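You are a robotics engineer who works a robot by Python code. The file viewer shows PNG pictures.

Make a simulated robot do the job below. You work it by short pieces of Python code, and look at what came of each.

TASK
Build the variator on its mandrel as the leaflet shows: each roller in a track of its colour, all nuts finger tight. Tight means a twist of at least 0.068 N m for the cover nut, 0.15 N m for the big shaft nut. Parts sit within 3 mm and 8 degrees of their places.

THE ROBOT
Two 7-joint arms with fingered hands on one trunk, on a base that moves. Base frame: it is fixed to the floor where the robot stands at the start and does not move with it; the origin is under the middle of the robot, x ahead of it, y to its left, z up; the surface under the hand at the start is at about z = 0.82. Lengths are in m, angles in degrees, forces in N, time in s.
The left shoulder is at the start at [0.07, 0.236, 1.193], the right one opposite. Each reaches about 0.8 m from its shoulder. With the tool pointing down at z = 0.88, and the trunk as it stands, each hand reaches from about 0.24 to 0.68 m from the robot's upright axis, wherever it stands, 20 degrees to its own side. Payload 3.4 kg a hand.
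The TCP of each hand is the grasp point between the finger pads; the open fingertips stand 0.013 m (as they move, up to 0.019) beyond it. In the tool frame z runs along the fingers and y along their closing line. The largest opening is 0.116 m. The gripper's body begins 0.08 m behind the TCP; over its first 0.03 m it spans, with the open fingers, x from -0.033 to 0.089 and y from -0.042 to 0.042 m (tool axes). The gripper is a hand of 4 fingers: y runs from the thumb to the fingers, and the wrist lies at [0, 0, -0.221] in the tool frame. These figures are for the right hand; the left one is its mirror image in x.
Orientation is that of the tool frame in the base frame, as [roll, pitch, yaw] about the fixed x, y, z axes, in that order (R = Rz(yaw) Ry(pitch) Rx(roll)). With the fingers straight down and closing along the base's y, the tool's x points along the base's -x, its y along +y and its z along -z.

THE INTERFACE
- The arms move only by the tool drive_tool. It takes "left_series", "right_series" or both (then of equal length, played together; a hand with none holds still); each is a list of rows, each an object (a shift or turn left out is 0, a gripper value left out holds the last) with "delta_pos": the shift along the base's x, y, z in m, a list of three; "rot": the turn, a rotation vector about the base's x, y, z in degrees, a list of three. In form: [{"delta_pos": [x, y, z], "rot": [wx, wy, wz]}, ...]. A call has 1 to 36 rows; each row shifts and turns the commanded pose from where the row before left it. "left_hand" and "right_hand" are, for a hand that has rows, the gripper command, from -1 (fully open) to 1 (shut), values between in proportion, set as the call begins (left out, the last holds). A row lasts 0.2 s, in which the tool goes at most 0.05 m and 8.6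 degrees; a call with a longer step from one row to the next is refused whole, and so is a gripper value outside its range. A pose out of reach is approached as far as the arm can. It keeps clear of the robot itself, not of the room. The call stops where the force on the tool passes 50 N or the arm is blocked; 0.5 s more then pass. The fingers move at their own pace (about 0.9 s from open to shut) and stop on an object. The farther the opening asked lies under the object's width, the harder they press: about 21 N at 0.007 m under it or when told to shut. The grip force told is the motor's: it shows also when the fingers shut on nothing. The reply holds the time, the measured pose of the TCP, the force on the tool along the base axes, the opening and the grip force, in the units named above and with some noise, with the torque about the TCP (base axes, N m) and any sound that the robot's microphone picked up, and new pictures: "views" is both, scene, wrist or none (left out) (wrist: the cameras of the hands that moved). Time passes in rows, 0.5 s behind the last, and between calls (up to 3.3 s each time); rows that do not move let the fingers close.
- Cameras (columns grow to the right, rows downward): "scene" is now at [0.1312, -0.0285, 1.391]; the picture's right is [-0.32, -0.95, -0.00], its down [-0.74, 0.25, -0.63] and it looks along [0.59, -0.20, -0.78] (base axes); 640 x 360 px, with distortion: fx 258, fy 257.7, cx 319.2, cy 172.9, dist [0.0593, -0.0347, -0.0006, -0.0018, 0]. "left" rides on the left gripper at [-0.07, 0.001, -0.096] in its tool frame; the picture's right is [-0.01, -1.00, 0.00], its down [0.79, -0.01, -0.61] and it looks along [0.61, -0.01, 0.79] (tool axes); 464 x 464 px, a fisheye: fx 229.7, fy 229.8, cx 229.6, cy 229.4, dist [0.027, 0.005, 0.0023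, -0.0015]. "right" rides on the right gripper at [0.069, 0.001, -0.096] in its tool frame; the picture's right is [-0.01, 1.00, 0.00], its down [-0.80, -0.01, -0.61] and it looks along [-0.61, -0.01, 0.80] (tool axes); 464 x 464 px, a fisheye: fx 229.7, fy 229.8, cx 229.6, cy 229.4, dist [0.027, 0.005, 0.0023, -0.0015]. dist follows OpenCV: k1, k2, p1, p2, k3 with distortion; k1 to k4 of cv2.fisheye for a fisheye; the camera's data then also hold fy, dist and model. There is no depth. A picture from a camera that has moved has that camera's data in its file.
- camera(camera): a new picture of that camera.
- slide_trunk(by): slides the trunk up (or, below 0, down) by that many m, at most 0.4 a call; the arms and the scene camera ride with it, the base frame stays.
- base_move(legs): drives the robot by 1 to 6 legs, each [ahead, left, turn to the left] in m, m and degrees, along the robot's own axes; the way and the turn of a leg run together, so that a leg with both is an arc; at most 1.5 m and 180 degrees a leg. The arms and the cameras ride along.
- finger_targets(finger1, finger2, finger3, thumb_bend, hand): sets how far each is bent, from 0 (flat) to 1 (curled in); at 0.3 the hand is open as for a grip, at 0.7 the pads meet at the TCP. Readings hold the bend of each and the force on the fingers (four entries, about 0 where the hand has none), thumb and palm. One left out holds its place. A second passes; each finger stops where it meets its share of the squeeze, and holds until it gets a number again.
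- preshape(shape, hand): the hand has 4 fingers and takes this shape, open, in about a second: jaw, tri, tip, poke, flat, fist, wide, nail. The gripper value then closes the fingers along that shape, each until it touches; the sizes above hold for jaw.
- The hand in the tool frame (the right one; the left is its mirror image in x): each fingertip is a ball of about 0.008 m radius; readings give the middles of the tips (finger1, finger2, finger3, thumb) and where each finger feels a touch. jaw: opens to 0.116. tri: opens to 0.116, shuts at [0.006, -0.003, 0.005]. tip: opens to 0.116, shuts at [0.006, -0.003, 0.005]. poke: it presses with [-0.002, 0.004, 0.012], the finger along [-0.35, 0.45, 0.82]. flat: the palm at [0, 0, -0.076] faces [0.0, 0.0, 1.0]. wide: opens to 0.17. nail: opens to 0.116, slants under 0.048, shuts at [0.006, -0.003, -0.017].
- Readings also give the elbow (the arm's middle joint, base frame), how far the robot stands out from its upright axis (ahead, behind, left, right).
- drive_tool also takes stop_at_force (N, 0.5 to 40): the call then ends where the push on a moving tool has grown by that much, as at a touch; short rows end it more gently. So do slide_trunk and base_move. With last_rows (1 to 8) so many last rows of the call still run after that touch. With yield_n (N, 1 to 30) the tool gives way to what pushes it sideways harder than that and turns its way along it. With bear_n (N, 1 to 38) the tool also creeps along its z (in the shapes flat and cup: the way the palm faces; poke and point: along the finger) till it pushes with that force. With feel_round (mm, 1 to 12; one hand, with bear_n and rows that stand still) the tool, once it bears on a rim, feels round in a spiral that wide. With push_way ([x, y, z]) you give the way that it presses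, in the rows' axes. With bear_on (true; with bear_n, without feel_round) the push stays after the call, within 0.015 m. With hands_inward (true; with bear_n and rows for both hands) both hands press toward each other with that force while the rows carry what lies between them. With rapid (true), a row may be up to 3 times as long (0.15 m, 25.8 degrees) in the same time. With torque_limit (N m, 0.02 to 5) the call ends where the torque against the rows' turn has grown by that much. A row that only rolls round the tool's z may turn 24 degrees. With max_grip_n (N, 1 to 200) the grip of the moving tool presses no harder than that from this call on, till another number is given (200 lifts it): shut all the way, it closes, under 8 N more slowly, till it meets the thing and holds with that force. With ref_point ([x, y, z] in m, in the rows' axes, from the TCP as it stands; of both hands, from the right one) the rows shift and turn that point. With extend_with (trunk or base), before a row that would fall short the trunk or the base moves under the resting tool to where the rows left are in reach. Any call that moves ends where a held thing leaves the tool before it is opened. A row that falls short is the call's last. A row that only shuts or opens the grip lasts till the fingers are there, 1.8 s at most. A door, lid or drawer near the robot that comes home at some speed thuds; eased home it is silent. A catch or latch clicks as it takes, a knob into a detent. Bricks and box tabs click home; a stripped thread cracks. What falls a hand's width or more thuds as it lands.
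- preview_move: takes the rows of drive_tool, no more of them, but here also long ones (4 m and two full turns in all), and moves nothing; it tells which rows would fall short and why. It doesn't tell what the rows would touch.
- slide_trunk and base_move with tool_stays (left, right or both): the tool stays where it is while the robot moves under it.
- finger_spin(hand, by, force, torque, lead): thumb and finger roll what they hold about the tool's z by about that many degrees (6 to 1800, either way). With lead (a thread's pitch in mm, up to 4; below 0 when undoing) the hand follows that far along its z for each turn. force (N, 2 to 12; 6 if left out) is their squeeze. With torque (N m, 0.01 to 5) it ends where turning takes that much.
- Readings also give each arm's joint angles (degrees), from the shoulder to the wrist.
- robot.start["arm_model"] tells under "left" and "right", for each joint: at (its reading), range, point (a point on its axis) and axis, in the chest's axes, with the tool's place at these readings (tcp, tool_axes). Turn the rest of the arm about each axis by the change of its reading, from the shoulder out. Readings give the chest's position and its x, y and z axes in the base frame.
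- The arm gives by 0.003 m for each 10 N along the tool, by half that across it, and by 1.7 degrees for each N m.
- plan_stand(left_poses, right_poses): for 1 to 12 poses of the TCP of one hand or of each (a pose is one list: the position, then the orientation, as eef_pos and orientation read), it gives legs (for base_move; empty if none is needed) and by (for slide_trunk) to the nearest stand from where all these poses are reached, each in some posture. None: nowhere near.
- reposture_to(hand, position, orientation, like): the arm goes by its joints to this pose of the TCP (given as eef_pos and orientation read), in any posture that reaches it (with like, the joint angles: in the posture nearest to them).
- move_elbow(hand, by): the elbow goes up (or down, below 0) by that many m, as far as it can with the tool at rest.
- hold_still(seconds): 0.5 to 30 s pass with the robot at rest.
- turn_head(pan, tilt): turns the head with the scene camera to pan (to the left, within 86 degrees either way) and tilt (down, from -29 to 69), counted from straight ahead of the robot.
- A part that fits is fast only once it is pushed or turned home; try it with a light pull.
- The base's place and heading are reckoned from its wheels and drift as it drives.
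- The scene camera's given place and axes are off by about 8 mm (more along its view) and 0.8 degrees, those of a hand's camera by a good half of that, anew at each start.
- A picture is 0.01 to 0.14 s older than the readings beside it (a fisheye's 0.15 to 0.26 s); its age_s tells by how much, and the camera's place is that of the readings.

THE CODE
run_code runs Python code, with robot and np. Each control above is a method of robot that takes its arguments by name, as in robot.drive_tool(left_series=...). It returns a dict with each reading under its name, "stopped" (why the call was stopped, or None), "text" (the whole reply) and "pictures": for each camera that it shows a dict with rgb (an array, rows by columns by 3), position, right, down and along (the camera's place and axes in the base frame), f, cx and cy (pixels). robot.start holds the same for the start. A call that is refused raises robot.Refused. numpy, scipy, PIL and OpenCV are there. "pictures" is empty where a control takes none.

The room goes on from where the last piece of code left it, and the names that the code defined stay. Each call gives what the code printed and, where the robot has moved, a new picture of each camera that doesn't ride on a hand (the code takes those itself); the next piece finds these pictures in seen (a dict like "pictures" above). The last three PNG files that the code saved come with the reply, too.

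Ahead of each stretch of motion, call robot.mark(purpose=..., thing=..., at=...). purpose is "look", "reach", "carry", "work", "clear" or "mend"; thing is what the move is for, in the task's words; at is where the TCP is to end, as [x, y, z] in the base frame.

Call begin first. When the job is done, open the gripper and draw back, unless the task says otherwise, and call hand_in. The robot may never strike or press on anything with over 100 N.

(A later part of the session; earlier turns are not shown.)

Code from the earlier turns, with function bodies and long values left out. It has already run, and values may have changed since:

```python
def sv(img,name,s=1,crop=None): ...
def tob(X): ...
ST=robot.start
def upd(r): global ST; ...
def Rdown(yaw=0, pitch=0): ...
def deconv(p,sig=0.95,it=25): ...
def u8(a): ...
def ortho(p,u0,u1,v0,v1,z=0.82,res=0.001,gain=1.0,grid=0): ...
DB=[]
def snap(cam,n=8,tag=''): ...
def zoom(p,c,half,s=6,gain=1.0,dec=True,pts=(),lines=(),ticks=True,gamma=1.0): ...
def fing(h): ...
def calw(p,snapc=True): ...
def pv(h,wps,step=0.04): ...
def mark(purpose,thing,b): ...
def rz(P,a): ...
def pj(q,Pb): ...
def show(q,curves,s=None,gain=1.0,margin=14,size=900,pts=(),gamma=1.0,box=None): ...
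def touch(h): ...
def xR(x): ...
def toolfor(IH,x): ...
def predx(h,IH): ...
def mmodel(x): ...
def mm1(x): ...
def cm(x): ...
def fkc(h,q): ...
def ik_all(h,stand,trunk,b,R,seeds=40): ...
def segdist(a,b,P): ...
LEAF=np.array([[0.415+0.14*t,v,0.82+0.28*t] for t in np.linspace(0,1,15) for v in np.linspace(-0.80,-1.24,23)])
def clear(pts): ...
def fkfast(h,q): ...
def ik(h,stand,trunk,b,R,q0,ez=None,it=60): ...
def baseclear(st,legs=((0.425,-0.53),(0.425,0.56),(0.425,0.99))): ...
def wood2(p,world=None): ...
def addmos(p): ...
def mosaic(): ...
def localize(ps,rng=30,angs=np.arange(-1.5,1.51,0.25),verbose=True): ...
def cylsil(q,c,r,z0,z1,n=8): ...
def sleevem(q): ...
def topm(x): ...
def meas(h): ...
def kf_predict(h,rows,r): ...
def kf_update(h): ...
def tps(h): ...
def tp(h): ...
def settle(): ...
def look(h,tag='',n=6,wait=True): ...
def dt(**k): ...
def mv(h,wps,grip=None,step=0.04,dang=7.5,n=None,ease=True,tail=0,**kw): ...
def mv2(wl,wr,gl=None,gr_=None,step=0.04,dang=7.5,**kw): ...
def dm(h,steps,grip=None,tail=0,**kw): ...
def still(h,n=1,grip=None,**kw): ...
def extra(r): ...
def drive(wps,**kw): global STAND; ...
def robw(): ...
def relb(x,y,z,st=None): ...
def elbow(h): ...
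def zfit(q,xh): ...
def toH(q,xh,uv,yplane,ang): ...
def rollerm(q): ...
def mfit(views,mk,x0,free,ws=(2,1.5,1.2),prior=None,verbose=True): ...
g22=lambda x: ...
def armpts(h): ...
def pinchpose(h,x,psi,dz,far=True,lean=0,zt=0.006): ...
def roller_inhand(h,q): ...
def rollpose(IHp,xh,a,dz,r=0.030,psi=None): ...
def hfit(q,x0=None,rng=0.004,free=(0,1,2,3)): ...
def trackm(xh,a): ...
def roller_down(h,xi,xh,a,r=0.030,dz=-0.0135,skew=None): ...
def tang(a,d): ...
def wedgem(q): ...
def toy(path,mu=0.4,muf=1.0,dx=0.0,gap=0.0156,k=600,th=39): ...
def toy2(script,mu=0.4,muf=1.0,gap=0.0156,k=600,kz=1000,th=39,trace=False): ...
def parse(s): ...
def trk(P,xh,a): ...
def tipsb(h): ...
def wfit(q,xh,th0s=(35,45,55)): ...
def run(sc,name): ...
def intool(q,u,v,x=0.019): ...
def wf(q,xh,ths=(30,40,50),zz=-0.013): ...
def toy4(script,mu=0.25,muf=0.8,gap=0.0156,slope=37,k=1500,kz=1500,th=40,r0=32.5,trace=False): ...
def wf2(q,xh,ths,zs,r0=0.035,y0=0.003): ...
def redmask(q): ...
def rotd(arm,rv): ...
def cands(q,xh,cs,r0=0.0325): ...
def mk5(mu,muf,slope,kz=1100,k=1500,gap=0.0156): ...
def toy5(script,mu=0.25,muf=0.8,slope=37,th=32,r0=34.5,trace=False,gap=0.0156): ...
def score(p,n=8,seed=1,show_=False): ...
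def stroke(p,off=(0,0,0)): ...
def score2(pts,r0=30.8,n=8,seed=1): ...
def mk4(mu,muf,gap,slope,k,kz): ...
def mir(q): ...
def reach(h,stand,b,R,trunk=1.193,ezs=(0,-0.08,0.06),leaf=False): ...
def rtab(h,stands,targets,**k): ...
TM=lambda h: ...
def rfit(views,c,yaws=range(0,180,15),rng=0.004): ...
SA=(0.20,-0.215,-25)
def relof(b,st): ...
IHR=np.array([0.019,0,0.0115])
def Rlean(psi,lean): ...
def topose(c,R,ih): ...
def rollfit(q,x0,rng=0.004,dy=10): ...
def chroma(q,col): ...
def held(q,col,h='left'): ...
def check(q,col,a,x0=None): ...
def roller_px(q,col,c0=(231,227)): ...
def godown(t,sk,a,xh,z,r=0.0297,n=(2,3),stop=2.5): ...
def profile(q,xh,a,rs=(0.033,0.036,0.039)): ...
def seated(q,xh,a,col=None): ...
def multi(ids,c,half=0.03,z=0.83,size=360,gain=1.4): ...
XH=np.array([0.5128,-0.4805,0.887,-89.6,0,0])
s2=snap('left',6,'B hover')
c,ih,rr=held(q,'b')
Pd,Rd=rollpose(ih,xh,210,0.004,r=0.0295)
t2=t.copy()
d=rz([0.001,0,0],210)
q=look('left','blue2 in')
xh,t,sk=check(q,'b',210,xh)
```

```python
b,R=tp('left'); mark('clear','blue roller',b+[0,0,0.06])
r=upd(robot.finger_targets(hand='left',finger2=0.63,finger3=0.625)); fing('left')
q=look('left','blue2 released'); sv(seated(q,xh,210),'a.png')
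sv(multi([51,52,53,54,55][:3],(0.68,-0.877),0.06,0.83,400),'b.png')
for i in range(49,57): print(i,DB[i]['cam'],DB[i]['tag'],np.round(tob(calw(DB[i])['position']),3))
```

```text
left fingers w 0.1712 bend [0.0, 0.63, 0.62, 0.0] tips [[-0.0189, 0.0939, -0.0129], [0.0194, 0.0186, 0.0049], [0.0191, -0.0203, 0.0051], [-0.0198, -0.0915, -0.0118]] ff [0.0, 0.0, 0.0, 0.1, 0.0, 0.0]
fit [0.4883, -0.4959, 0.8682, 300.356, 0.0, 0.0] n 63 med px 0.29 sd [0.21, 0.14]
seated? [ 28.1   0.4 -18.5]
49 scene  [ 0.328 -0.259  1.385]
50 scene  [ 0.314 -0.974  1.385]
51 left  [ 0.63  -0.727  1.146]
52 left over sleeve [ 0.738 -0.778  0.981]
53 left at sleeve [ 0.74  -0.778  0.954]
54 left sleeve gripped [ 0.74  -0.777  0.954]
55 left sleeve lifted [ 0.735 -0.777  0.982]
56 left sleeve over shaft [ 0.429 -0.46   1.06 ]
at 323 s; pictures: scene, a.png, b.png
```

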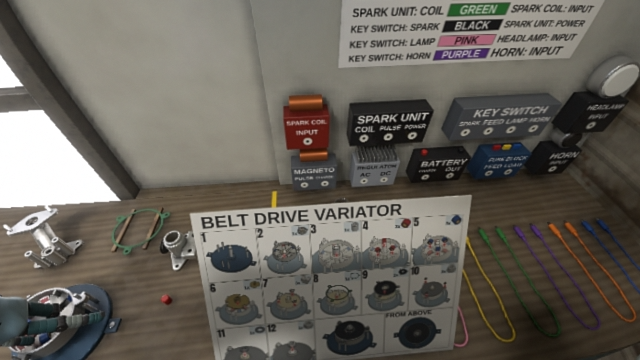

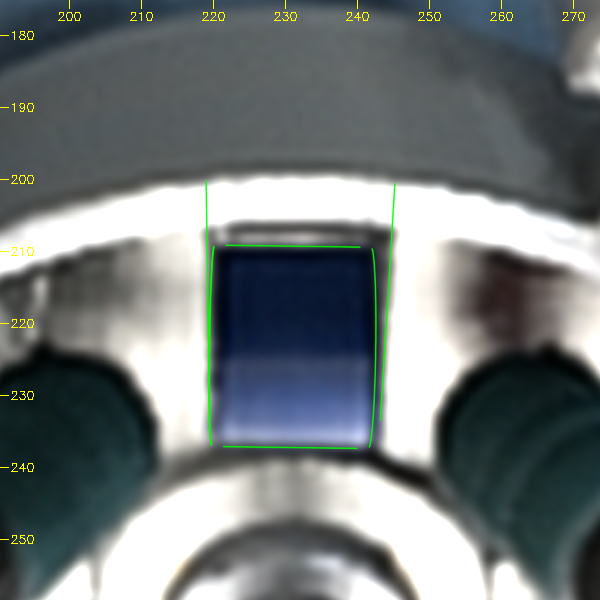

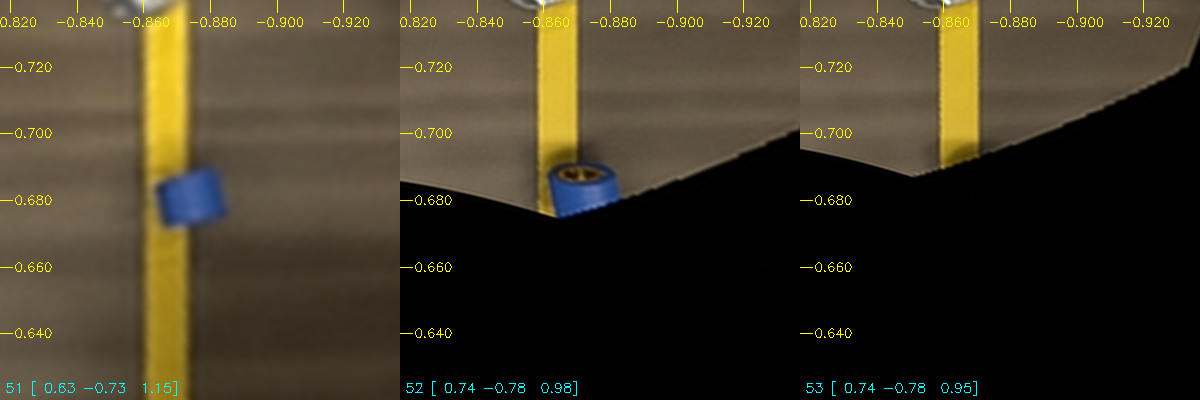

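```python
sv(DB[51]['rgb'],'a.png',2)
sv(ortho(calw(DB[51]),0.38,0.88,-1.25,-0.45,0.821,0.0008,1.3,0.05),'b.png')
print(LEAF)
for i in (51,52,53): print(DB[i]['st']['left_joint angles'],DB[i]['st'].get('left_elbow'))
vs=[calw(DB[51])]
xrB=rollfit(vs[0],np.r_[0.681,-0.874,0.8296,12,0,0],0.003,15)
sv(show(vs[0],rollerm(vs[0])(xrB),size=400,gain=1.5),'c.png')
```

```text
[[ 0.415 -0.8    0.82 ]
 [ 0.415 -0.82   0.82 ]
 [ 0.415 -0.84   0.82 ]
 ...
 [ 0.555 -1.2    1.1  ]
 [ 0.555 -1.22   1.1  ]
 [ 0.555 -1.24   1.1  ]]
[103.5, 73.1, -93.0, 106.7, -83.3, 98.5, 137.3] [0.3341, -0.6304, 1.2198]
[84.1, 48.1, -98.0, 71.9, -90.4, 77.0, 129.9] [0.389, -0.7344, 1.1728]
[81.0, 46.6, -98.2, 68.7, -90.4, 73.9, 128.4] [0.3869, -0.7454, 1.1604]
fit [0.6807, -0.8739, 0.8296, 18.9185, 0.0, 0.0] n 64 med px 0.24 sd [0.0, 0.48, 2.96]
at 323 s; pictures: a.png, b.png, c.png
```

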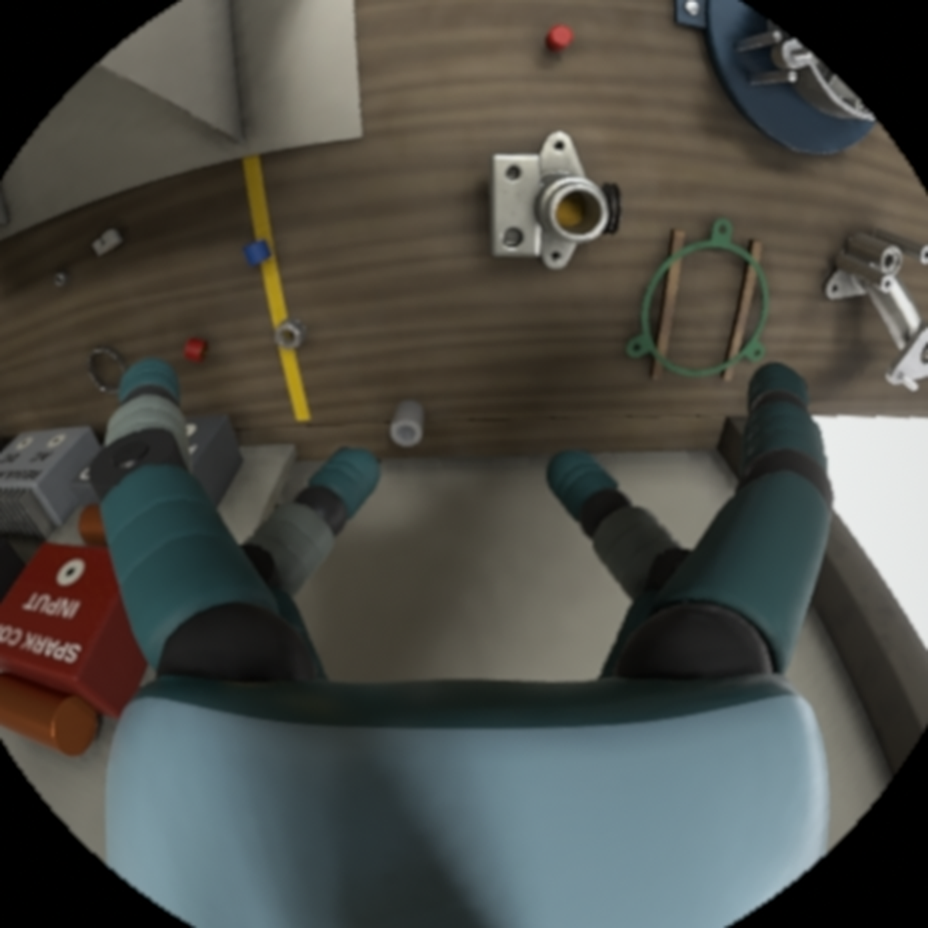

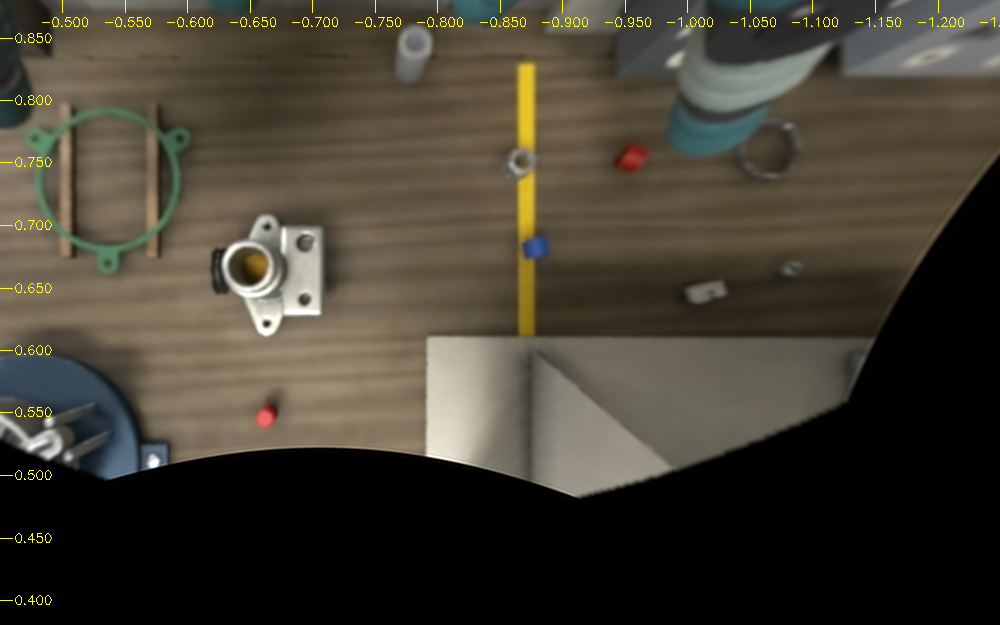

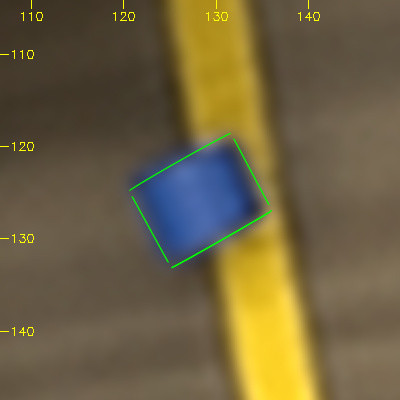

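```python
st=robw(); print(st, ST['chest position'], ST['left_elbow'])
for lean in (0,10,20):
    Rg=Rlean(108,lean); Pg=topose(xrB,Rg,IHR)
    for tr in (1.193,1.27):
        for ez in (0,0.06,0.12):
            o=reach('left',st,Pg,Rg,tr,(ez,),True); print(lean,tr,ez,None if o is None else (round(o[0],1),np.round(o[1]).tolist(),round(o[2],3)))
```

```text
(np.float64(0.19556253107032823), np.float64(-0.9399435897070563), np.float64(-15.446605215391031)) [-0.0407, -0.9671, 1.1943] [0.0699, -0.529, 1.236]
0 1.193 0 (np.float64(19.6), [94.0, 48.0, -118.0, 106.0, -95.0, 65.0, 91.0], np.float64(0.039))
0 1.193 0.06 (np.float64(6.2), [111.0, 38.0, -141.0, 106.0, -81.0, 50.0, 90.0], np.float64(0.042))
0 1.193 0.12 (np.float64(-14.7), [123.0, 18.0, -162.0, 106.0, -55.0, 31.0, 79.0], np.float64(0.046))
0 1.27 0 (np.float64(11.0), [95.0, 36.0, -136.0, 97.0, -91.0, 47.0, 92.0], np.float64(0.047))
0 1.27 0.06 (np.float64(-14.6), [109.0, 16.0, -162.0, 97.0, -62.0, 26.0, 84.0], np.float64(0.054))
0 1.27 0.12 (np.float64(-30.1), [112.0, -3.0, -177.0, 97.0, -7.0, 16.0, 43.0], np.float64(0.051))
10 1.193 0 (np.float64(20.5), [95.0, 56.0, -121.0, 111.0, -97.0, 54.0, 89.0], np.float64(0.041))
10 1.193 0.06 (np.float64(1.8), [113.0, 45.0, -145.0, 111.0, -86.0, 39.0, 90.0], np.float64(0.04))
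10 1.193 0.12 (np.float64(-18.0), [124.0, 25.0, -165.0, 111.0, -59.0, 20.0, 78.0], np.float64(0.037))
10 1.27 0 (np.float64(8.4), [96.0, 43.0, -139.0, 101.0, -96.0, 36.0, 92.0], np.float64(0.042))
10 1.27 0.06 (np.float64(-17.0), [109.0, 22.0, -164.0, 101.0, -69.0, 14.0, 86.0], np.float64(0.043))
10 1.27 0.12 (np.float64(-26.4), [112.0, 10.0, -173.0, 101.0, -9.0, 6.0, 35.0], np.float64(0.043))
20 1.193 0 (np.float64(20.8), [96.0, 62.0, -126.0, 114.0, -99.0, 41.0, 86.0], np.float64(0.051))
20 1.193 0.06 (np.float64(-4.9), [116.0, 49.0, -152.0, 114.0, -88.0, 26.0, 87.0], np.float64(0.047))
20 1.193 0.12 (np.float64(-23.1), [125.0, 29.0, -170.0, 114.0, -47.0, 7.0, 61.0], np.float64(0.039))
20 1.27 0 (np.float64(3.6), [97.0, 48.0, -143.0, 104.0, -100.0, 22.0, 92.0], np.float64(0.047))
20 1.27 0.06 (np.float64(-23.8), [110.0, 22.0, -171.0, 104.0, -90.0, -3.0, 105.0], np.float64(0.04))
20 1.27 0.12 (np.float64(-21.5), [109.0, 25.0, -169.0, 104.0, -76.0, -1.0, 88.0], np.float64(0.041))
at 323 s; pictures: none, as the robot has not moved
```

```python
Rg=Rlean(108,0); Pg=topose(xrB,Rg,IHR)
b,R=tp('left')
W=[(b+[0,0,0.06],R),((0.53,-0.56,1.0),Rdown(180)),((0.655,-0.70,1.0),Rdown(140)),(np.r_[Pg[:2]+[0.005,0.02],0.97],Rg)]
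pv('left',W)
r=mv('left',W[:1],step=0.03)
mark('reach','blue roller',Pg)
r=mv('left',W[1:3],step=0.045,dang=8)
print(np.round(armpts('left'),3),clear(armpts('left')))
if clear(armpts('left'))>0.06:
    r=mv('left',W[3:],step=0.04,dang=8)
    print(np.round(armpts('left'),3),clear(armpts('left')))
```

```text
preview left : every row is in reach
left t=323.8 at [ 0.4723 -0.5053  0.9465] yaw -149.4 tilt [-0.1  0. ] F [0.1 0.1 0. ] M [ 0.01 -0.03 -0.01] w 0.1711 g 0.2 j [ 76 144 -92 136 -89  75 127]
  >> stops so far: 1
left t=327.0 at [ 0.655 -0.7    1.   ] yaw 140.0 tilt [-0. -0.] F [-0.7  0.6  0. ] M [0.01 0.01 0.01] w 0.1711 g 0.0 j [ 72  86 -67 122 -88  95 101]
  >> stops so far: 1
[[ 0.322 -0.727  1.196]
 [ 0.441 -0.479  1.192]
 [ 0.652 -0.697  1.221]] 0.13683912518974928
left t=328.8 at [ 0.6799 -0.8358  0.97  ] yaw 108.0 tilt [-0. -0.] F [-0.4 -1.1 -0.4] M [-0.03  0.    0.02] w 0.1711 g 0.1 j [ 76  58 -75 112 -95  96  86]
  >> stops so far: 1
[[ 0.321 -0.728  1.194]
 [ 0.539 -0.564  1.161]
 [ 0.676 -0.834  1.19 ]] 0.07337704204198374
at 329 s; pictures: scene
```

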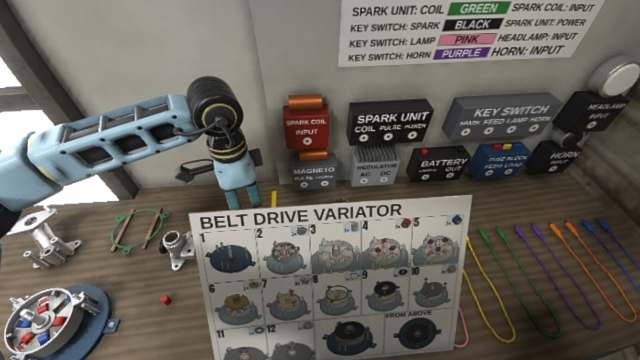

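```python
r=upd(robot.finger_targets(hand='left',finger1=0.35)); fing('left')
q=look('left','blueB high',wait=False)
xr=rollfit(q,xrB,0.004,10)
sv(q['rgb'],'a.png',2); sv(show(q,rollerm(q)(xr),size=400,gain=1.8),'c.png')
sv(ortho(deconv(q,0.85,12),0.56,0.84,-1.30,-0.78,0.825,0.0005,1.7,0.05),'b.png')
```

```text
left fingers w 0.1504 bend [0.23, 0.63, 0.62, 0.0] tips [[-0.0192, 0.0732, 0.002], [0.0194, 0.0186, 0.0049], [0.0191, -0.0185, 0.0046], [-0.0198, -0.0915, -0.0118]] ff [0.0, 0.0, 0.0, 0.1, 0.0, 0.0]
fit [0.6795, -0.875, 0.8296, 12.5591, 0.0, 0.0] n 64 med px 0.30 sd [0.0, 0.37, 3.64]
at 330 s; pictures: scene, a.png, c.png, b.png
```

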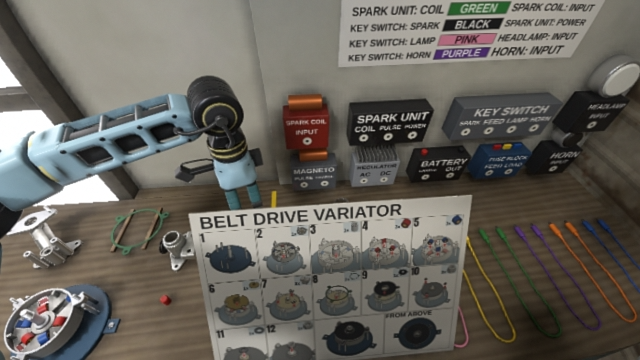

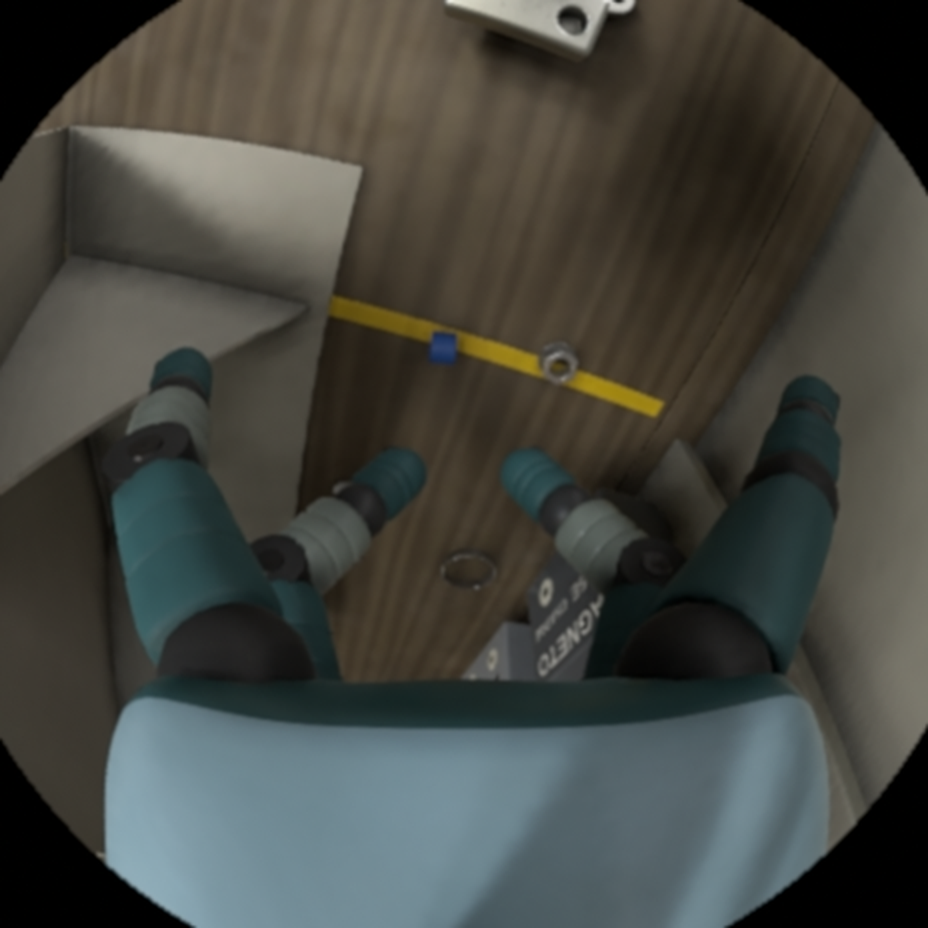

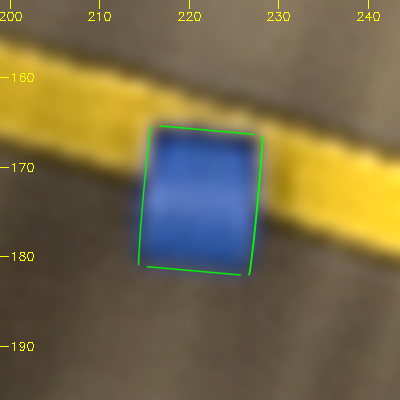

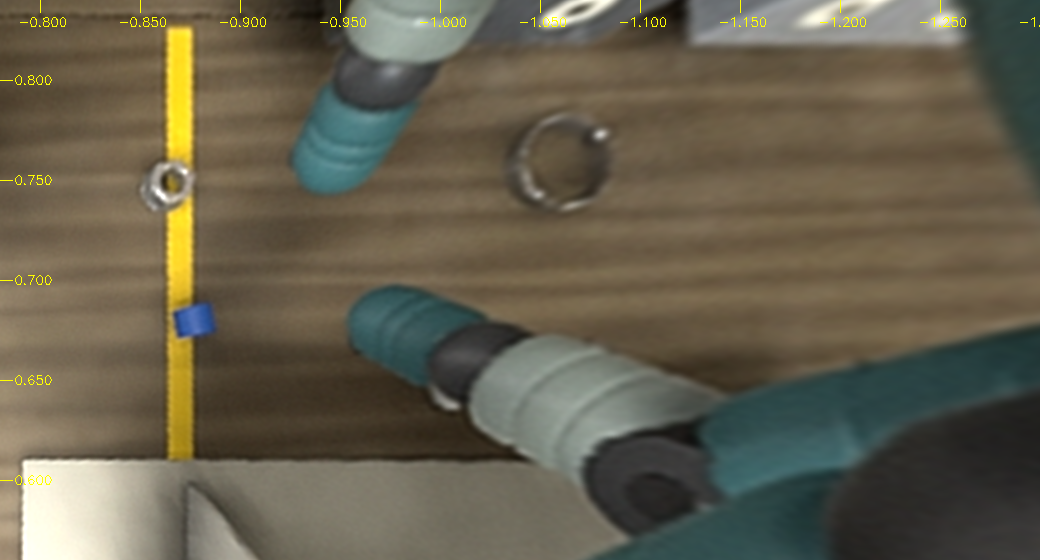

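```python
Rg=Rlean(105,-6); Pg=topose(xr,Rg,IHR+[0,0,0.0003])
r=mv('left',[(Pg+[0,0,0.035],Rg)],step=0.035)
print(np.round(armpts('left'),3),clear(armpts('left')))
q=look('left','blueB hover'); fing('left'); print(np.round(tipsb('left'),3))
xr=rollfit(q,xr,0.002,5)
sv(show(q,rollerm(q)(xr),size=500,gain=1.8,margin=40),'c.png'); sv(q['rgb'],'a.png',2)
```

```text
left t=331.6 at [ 0.6749 -0.8579  0.8783] yaw 105.0 tilt [-1.6  5.8] F [-0.3  0.7 -0.4] M [ 0.03  0.01 -0.02] w 0.1373 g 0.1 j [  70   49  -82  105 -105   92   86]
  >> stops so far: 1
[[ 0.321 -0.729  1.194]
 [ 0.554 -0.598  1.127]
 [ 0.679 -0.875  1.099]] 0.03286615335930647
left fingers w 0.1367 bend [0.35, 0.63, 0.62, 0.0] tips [[-0.0186, 0.0589, 0.0041], [0.0194, 0.0186, 0.0049], [0.0191, -0.0185, 0.0046], [-0.0198, -0.0915, -0.0118]] ff [0.0, 0.0, 0.1, 0.1, 0.0, 0.0]
[[ 0.612 -0.853  0.877]
 [ 0.661 -0.879  0.872]
 [ 0.697 -0.869  0.872]
 [ 0.758 -0.814  0.892]]
fit [0.679, -0.8763, 0.8296, 9.0351, 0.0, 0.0] n 64 med px 0.12 sd [0.16, 0.2, 1.21]
at 332 s; pictures: scene, c.png, a.png
```

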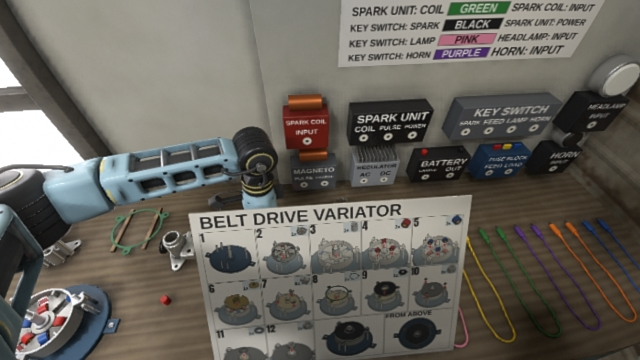

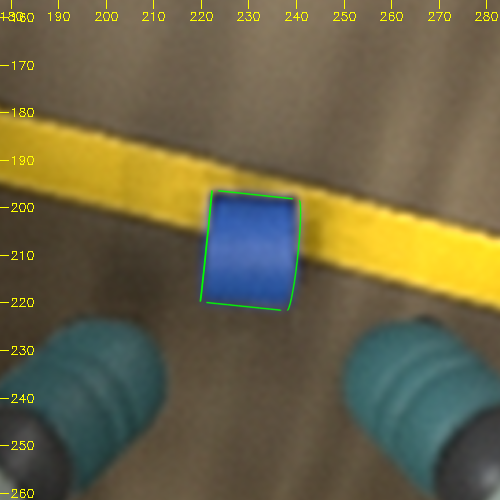

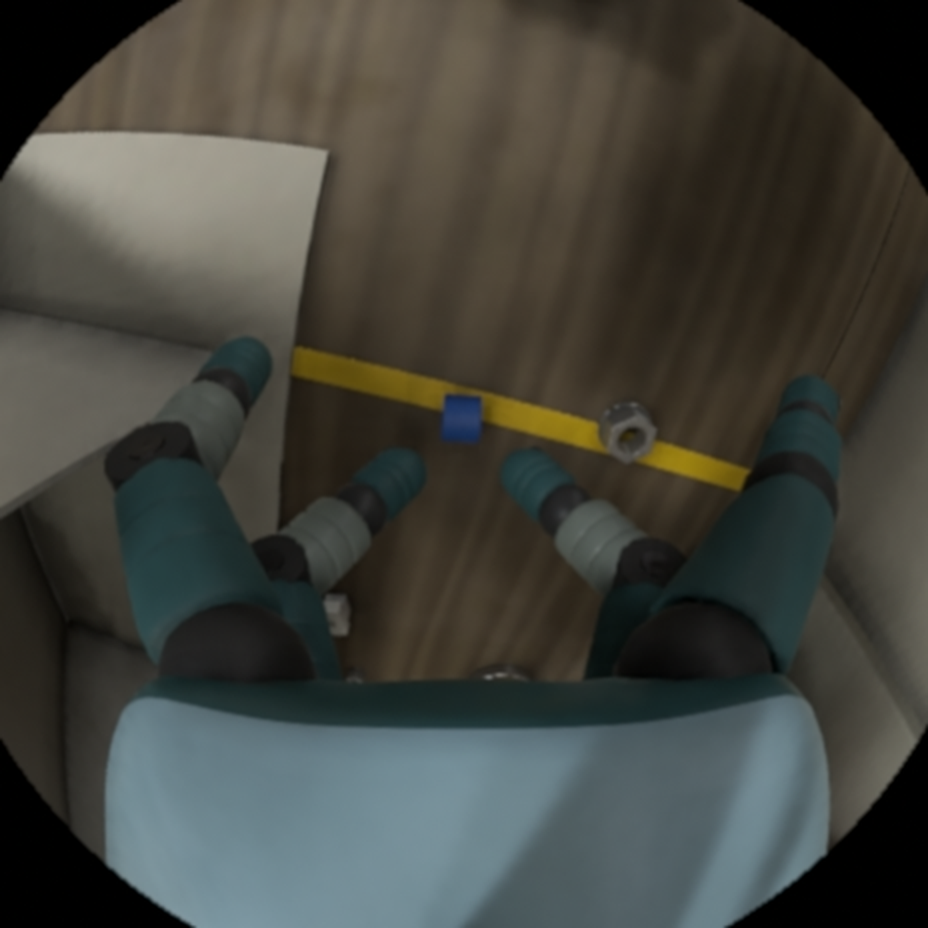

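```python
Rg=Rlean(101,-6); Pg=topose(xr,Rg,IHR+[0.0006,0,0.0002])
r=mv('left',[(Pg,Rg)],step=0.02,stop_at_force=4)
print(clear(armpts('left')))
r=upd(robot.finger_targets(hand='left',finger2=0.68,finger3=0.68)); fing('left')
q=look('left','blueB grip'); c,ih,rr=held(q,'b'); print(c)
sv(zoom(q,(231,240),50,8,1.8),'a.png')
```

```text
left t=334.1 at [ 0.6755 -0.8584  0.8433] yaw 101.0 tilt [-1.1  5.9] F [-0.1  0.5 -0.2] M [-0.03 -0.01  0.02] w 0.1367 g 0.1 j [  67   47  -84  102 -109   88   82]
  >> stops so far: 1
0.030632157275535324
left fingers w 0.1367 bend [0.35, 0.67, 0.66, 0.0] tips [[-0.0186, 0.0589, 0.0041], [0.019, 0.0136, 0.0051], [0.019, -0.0132, 0.006], [-0.0198, -0.0915, -0.0118]] ff [0.0, 6.0, 6.0, 0.1, 0.0, 0.0]
{'top': 214.3, 'bot': 243.1, 'row': 220.0, 'l': 219.2, 'r': 243.0, 'slope': -0.2} in tool [18.5 -0.  12.4]
[ 0.6798 -0.8756  0.8282]
at 336 s; pictures: scene, a.png
```

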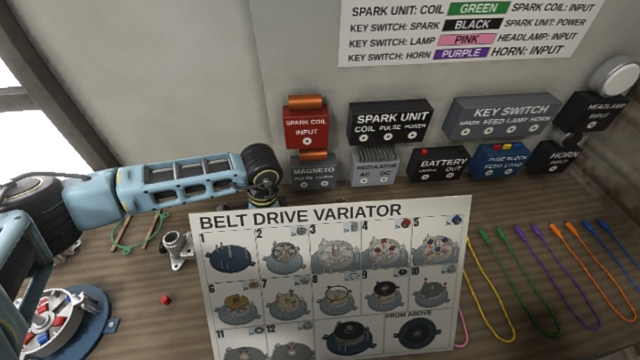

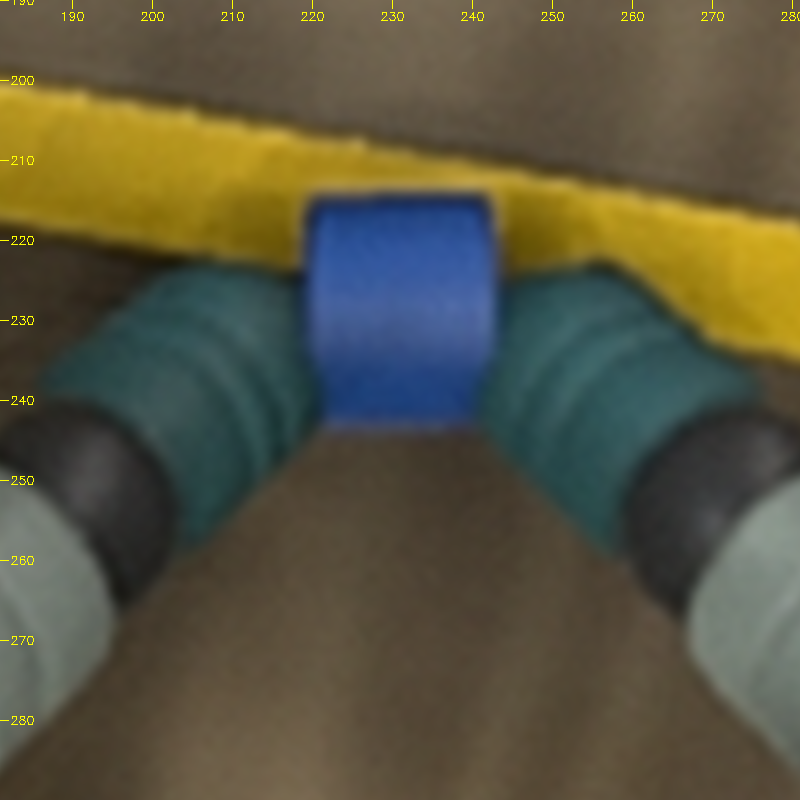

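```python
xhB=xh.copy()
Pd,Rd=rollpose(ih,xh,330,0.004,r=0.0300); print(Pd)
b,R=tp('left')
W=[(b+[0.003,0.005,0.05],R),((0.68,-0.82,0.96),Rdown(90)),((0.655,-0.70,1.0),Rdown(45)),((0.585,-0.56,0.99),Rdown(-10)),(Pd+[0,0,0.045],Rd),(Pd,Rd)]
pv('left',W)
mark('carry','blue roller',Pd)
r=mv('left',W,step=0.04,dang=8)
q=look('left','blue3 hover'); xh,t,sk=check(q,'b',330,xh); fing('left')
```

```text
[ 0.5545 -0.5053  0.9031]
preview left : every row is in reach
left t=340.7 at [ 0.5545 -0.5053  0.9031] yaw -29.6 tilt [0. 0.] F [-0.8  0.2 -0.4] M [-0.02  0.   -0.02] w 0.1368 g 6.6 j [  73  122  -94  122  -92   70 -105]
  >> stops so far: 1
fit [0.5124, -0.4819, 0.8861, -89.5461, 0.0, 0.0] n 318 med px 0.28 sd [0.12, 0.12, 0.16, 0.17]
{'top': 214.7, 'bot': 243.2, 'row': 220.0, 'l': 219.7, 'r': 242.6, 'slope': 1.0} in tool [18.6 -0.1 12.3]
roller in track frame mm [30.6  1.9  5.8] hand skew 0.0 tips [[29.9, 13.9, 12.3], [30.2, -11.3, 12.1]]
left fingers w 0.1368 bend [0.35, 0.67, 0.66, 0.0] tips [[-0.0186, 0.0589, 0.0041], [0.0193, 0.012, 0.0059], [0.019, -0.0132, 0.006], [-0.0198, -0.0915, -0.0118]] ff [0.1, 6.8, 6.7, 0.0, 0.0, 0.0]
at 341 s; pictures: scene, b.png
```

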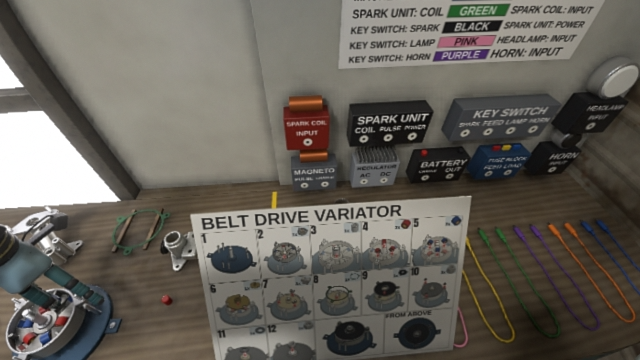

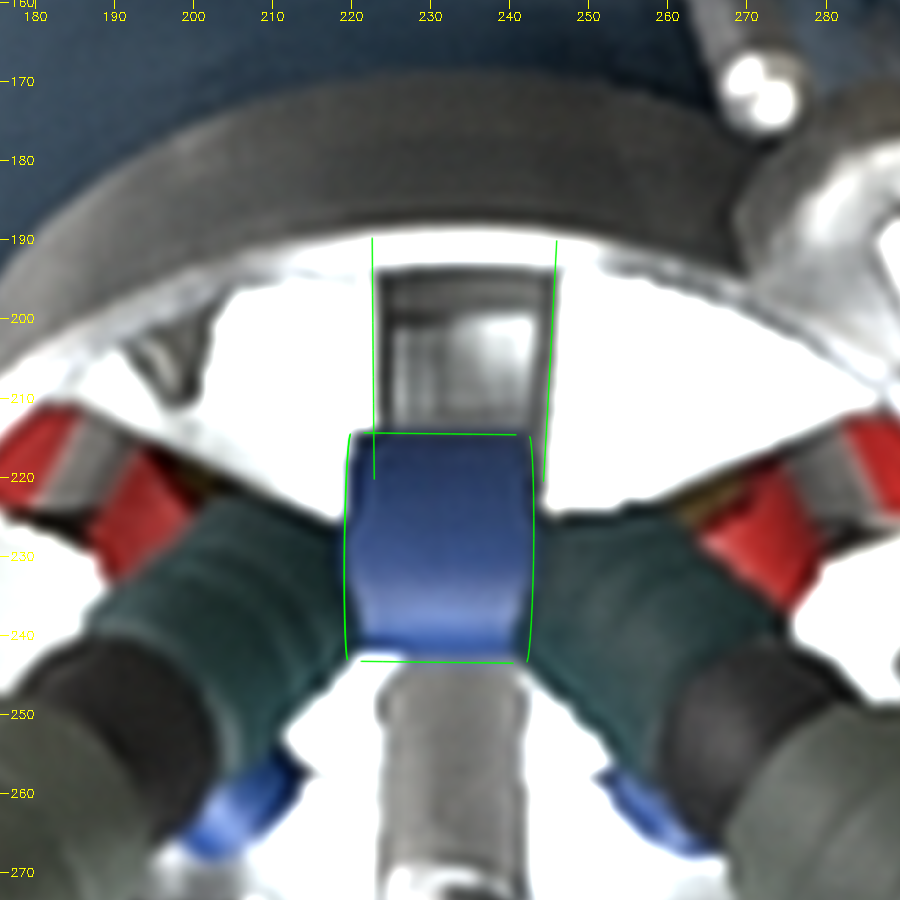

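```python
t2=t.copy(); t2[1]*=0.65
r=godown(t2,sk,330,xh,-0.0055,r=0.030)
q=look('left','blue3 low'); xh,t,sk=check(q,'b',330,xh); fing('left')
```

```text
left t=342.7 at [ 0.5551 -0.5053  0.8929] yaw -29.5 tilt [0.1 0.2] F [-0.1  0.8 -0.7] M [ 0.01  0.   -0.04] w 0.1368 g 6.5 j [  72  122  -96  122  -93   68 -104]
  >> stops so far: 1
fit [0.5134, -0.4808, 0.8865, -89.5596, 0.0, 0.0] n 342 med px 0.31 sd [0.11, 0.13, 0.16, 0.14]
{'top': 214.5, 'bot': 243.3, 'row': 220.0, 'l': 219.6, 'r': 241.7, 'slope': 3.2} in tool [18.6  0.2 12.3]
roller in track frame mm [30.  -0.6 -6.4] hand skew 0.1 tips [[29.3, 11.1, 0.0], [29.6, -14.1, -0.2]]
left fingers w 0.1368 bend [0.35, 0.67, 0.66, 0.0] tips [[-0.0186, 0.0589, 0.0041], [0.0193, 0.012, 0.0059], [0.019, -0.0132, 0.006], [-0.0198, -0.0915, -0.0118]] ff [0.0, 6.7, 6.6, 0.0, 0.0, 0.1]
at 343 s; pictures: scene, b.png
```

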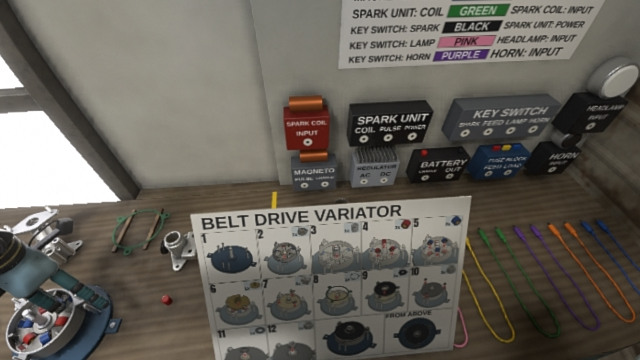

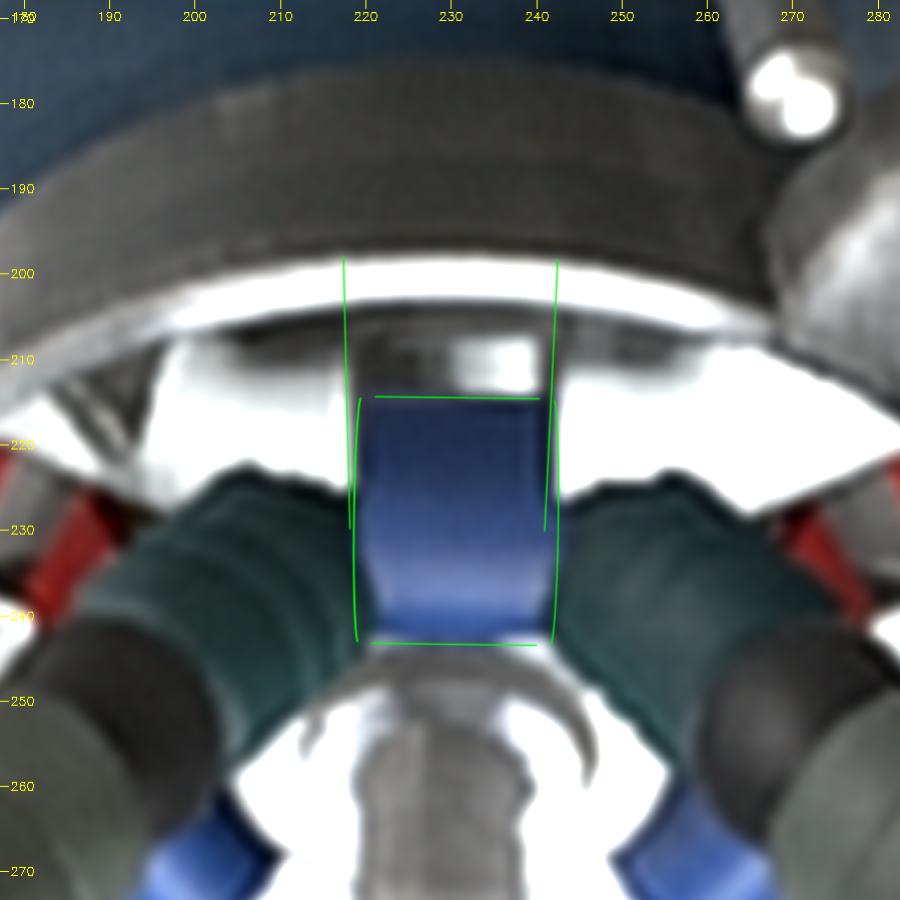

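```python
d=rz([0,0.0009,0],330)
r=dm('left',[([d[0],d[1],-0.0005],0,1),([0,0,-0.0066],0,4)],stop_at_force=2.5)
q=look('left','blue3 in'); xh,t,sk=check(q,'b',330,xh); fing('left'); touch('left')
```

```text
left t=344.7 at [ 0.5557 -0.5048  0.8853] yaw -29.5 tilt [0.1 0.3] F [-0.   0.1  0.3] M [ 0.02 -0.01  0.02] w 0.1368 g 6.1 j [  72  121  -97  121  -94   66 -104]
  >> stops so far: 1
fit [0.5135, -0.4809, 0.8869, -89.5744, 0.0, 0.0] n 354 med px 0.31 sd [0.12, 0.13, 0.15, 0.14]
{'top': 214.5, 'bot': 242.8, 'row': 220.0, 'l': 219.2, 'r': 242.9, 'slope': 0.3} in tool [18.5  0.  12.4]
roller in track frame mm [ 30.1  -0.5 -14. ] hand skew 0.1 tips [[29.2, 11.4, -7.4], [29.6, -13.8, -7.6]]
left fingers w 0.1368 bend [0.35, 0.67, 0.66, 0.0] tips [[-0.0186, 0.0589, 0.0041], [0.0193, 0.012, 0.0059], [0.019, -0.0132, 0.006], [-0.0198, -0.0915, -0.0118]] ff [0.0, 6.8, 6.8, 0.1, 0.0, 0.0]
touch [None, [0.0193, 0.0063, 0.0064], [0.0191, -0.007, 0.0057], None] meanF [-0.   -0.31 -0.07]
at 345 s; pictures: scene, b.png
```

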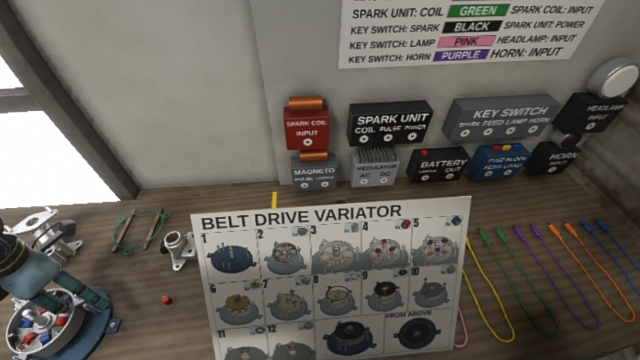

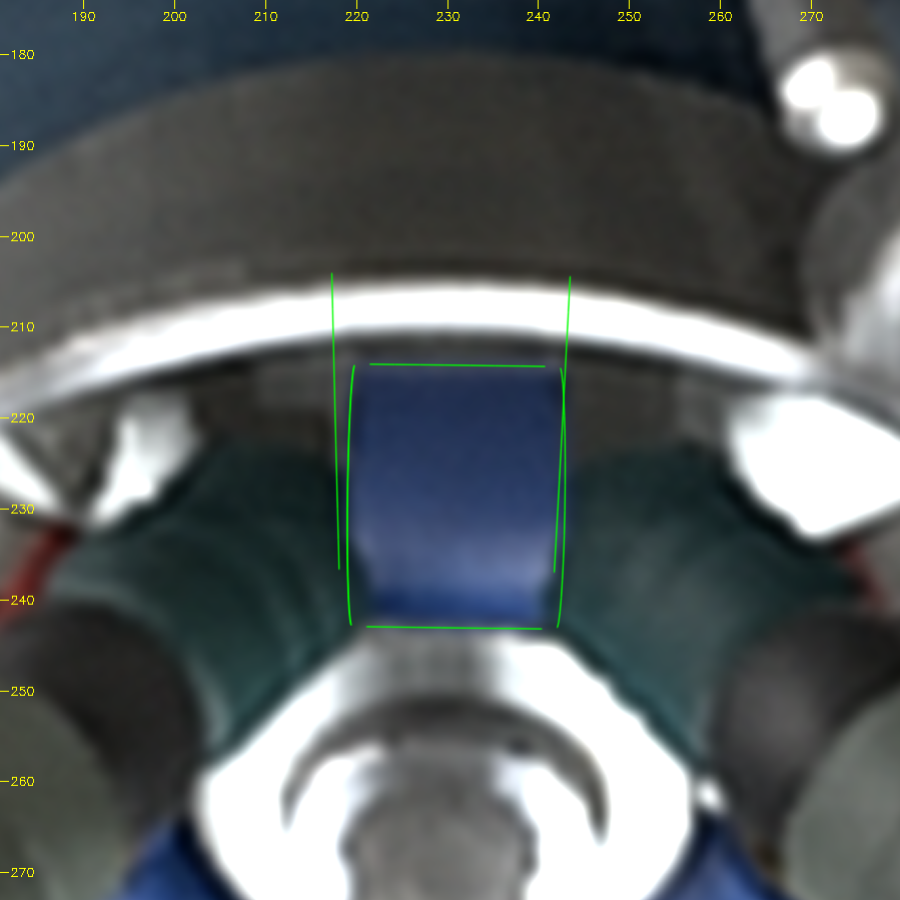

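```python
b,R=tp('left'); mark('clear','blue roller',b+[0,0,0.06])
r=upd(robot.finger_targets(hand='left',finger2=0.635,finger3=0.63)); fing('left')
q=look('left','blue3 released'); sv(seated(q,xh,330),'a.png')
sL=snap('scene',16,'leaflet')
sv(zoom(sL,(270,285),(75,50),7,1.0),'b.png')
sv(multi([0,22,126 if DB[126]['cam']=='scene' else 127,127],(0.603,0.010),0.065,0.824,330,1.0),'c.png')
print([(p['id'],p['cam'],p['tag']) for p in DB if p['cam']=='scene'])
```

```text
left fingers w 0.1368 bend [0.35, 0.63, 0.63, 0.0] tips [[-0.0186, 0.0589, 0.0041], [0.0189, 0.0178, 0.005], [0.0191, -0.0181, 0.0043], [-0.0198, -0.0915, -0.0118]] ff [0.1, 0.1, 0.0, 0.1, 0.0, 0.1]
fit [0.5388, -0.4951, 0.8684, 420.4256, 0.0, 0.0] n 62 med px 0.30 sd [0.0, 0.13]
seated? [ 29.    0.1 -18.5]
[(0, 'scene', 'S0'), (1, 'scene', 'S1'), (4, 'scene', 'S2'), (8, 'scene', 'S3'), (13, 'scene', ''), (16, 'scene', ''), (19, 'scene', ''), (22, 'scene', ''), (28, 'scene', ''), (34, 'scene', ''), (36, 'scene', ''), (40, 'scene', ''), (42, 'scene', ''), (45, 'scene', ''), (49, 'scene', ''), (50, 'scene', ''), (57, 'scene', ''), (98, 'scene', ''), (100, 'scene', ''), (126, 'scene', 'A clear view'), (127, 'scene', ''), (131, 'scene', ''), (144, 'scene', 'leaflet')]
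at 347 s; pictures: scene, a.png, b.png, c.png
```

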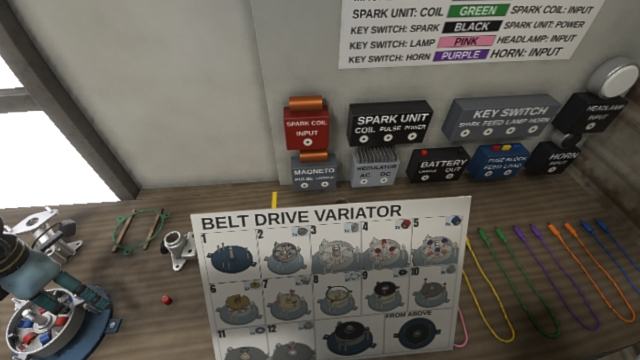

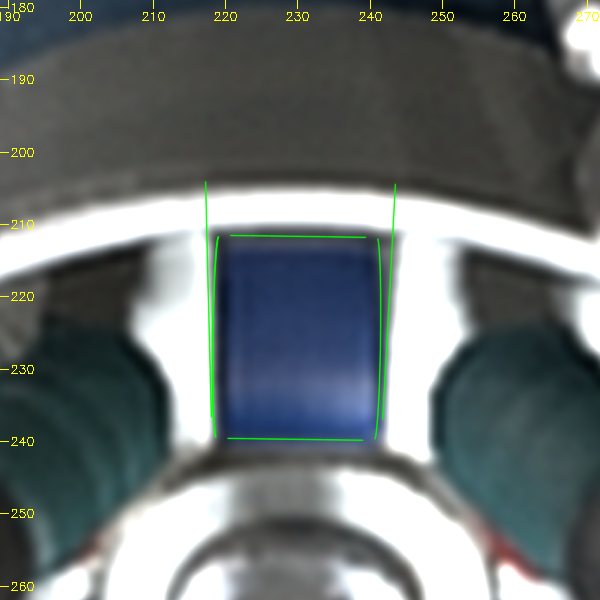

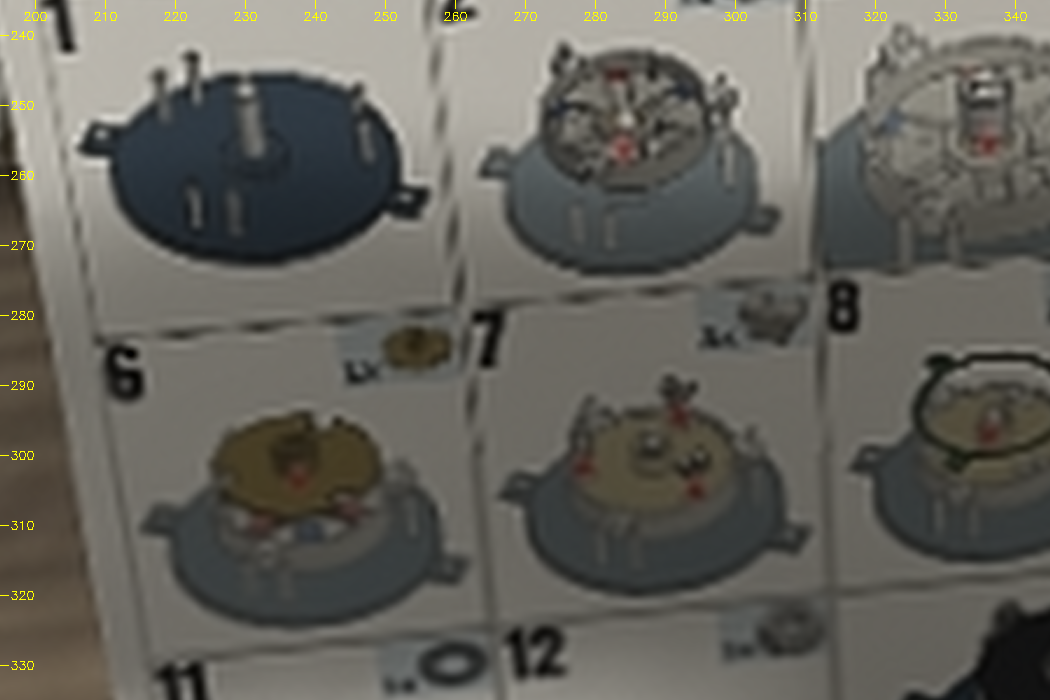

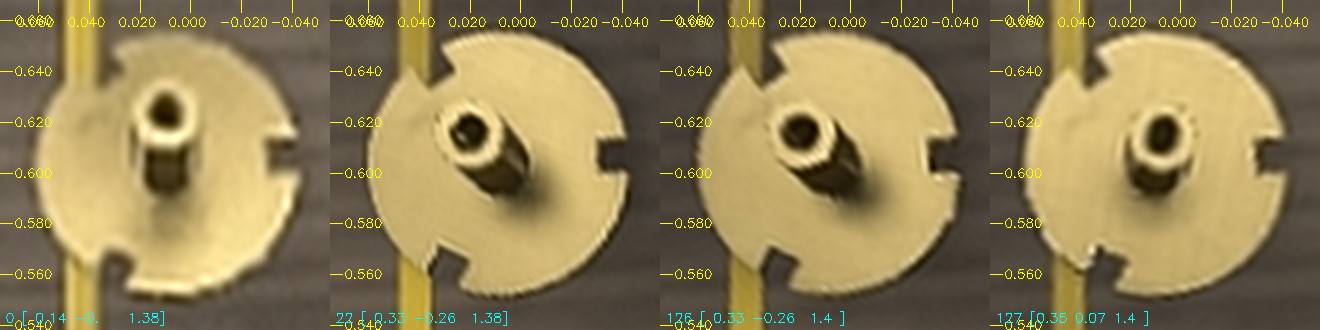

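```python
xp=np.array([0.6035,0.0095,0.8236])
Rg=Rdown(30); Pg=topose([xp[0],xp[1],0.841],Rg,[0.019,0,0.005]); print(Pg,reach('left',SA,Pg,Rg))
st=robw(); rel=relof(Pg,SA); Ph=relb(rel[0],rel[1],1.01); Rh=Rdown(30+st[2]-SA[2]); print(rel,Ph)
b,R=tp('left')
r=mv('left',[(b+[0,0,0.055],R)],step=0.03)
mark('reach','ramp plate',Pg)
r=mv('left',[(Ph,Rh)],step=0.04,dang=8)
qq=look('left','six rollers'); sv(zoom(qq,pj(qq,xh[:3])[0],70,6,1.0),'a.png')
```

```text
[0.62  0.019 0.846] (np.float64(12.634700212810174), array([  76.9935,  103.0828, -105.6845,  131.3653, -107.4019,   67.2001,   -3.5698]), 1, 0)
[0.2817 0.3896] [ 0.5709 -0.6395  1.01  ]
left t=347.7 at [ 0.5555 -0.5054  0.9404] yaw -29.5 tilt [0.1 0.2] F [-0.2  0.7  0.1] M [0.01 0.01 0.01] w 0.1367 g 0.1 j [  76  125  -89  123  -89   77 -106]
  >> stops so far: 1
left t=350.2 at [ 0.5709 -0.6395  1.01  ] yaw 39.6 tilt [-0.  0.] F [ 0.8 -0.3  1. ] M [ 0.    0.02 -0.02] w 0.1367 g 0.1 j [ 76 110 -71 137 -82  91  -8]
  >> stops so far: 1
at 351 s; pictures: scene, a.png
```

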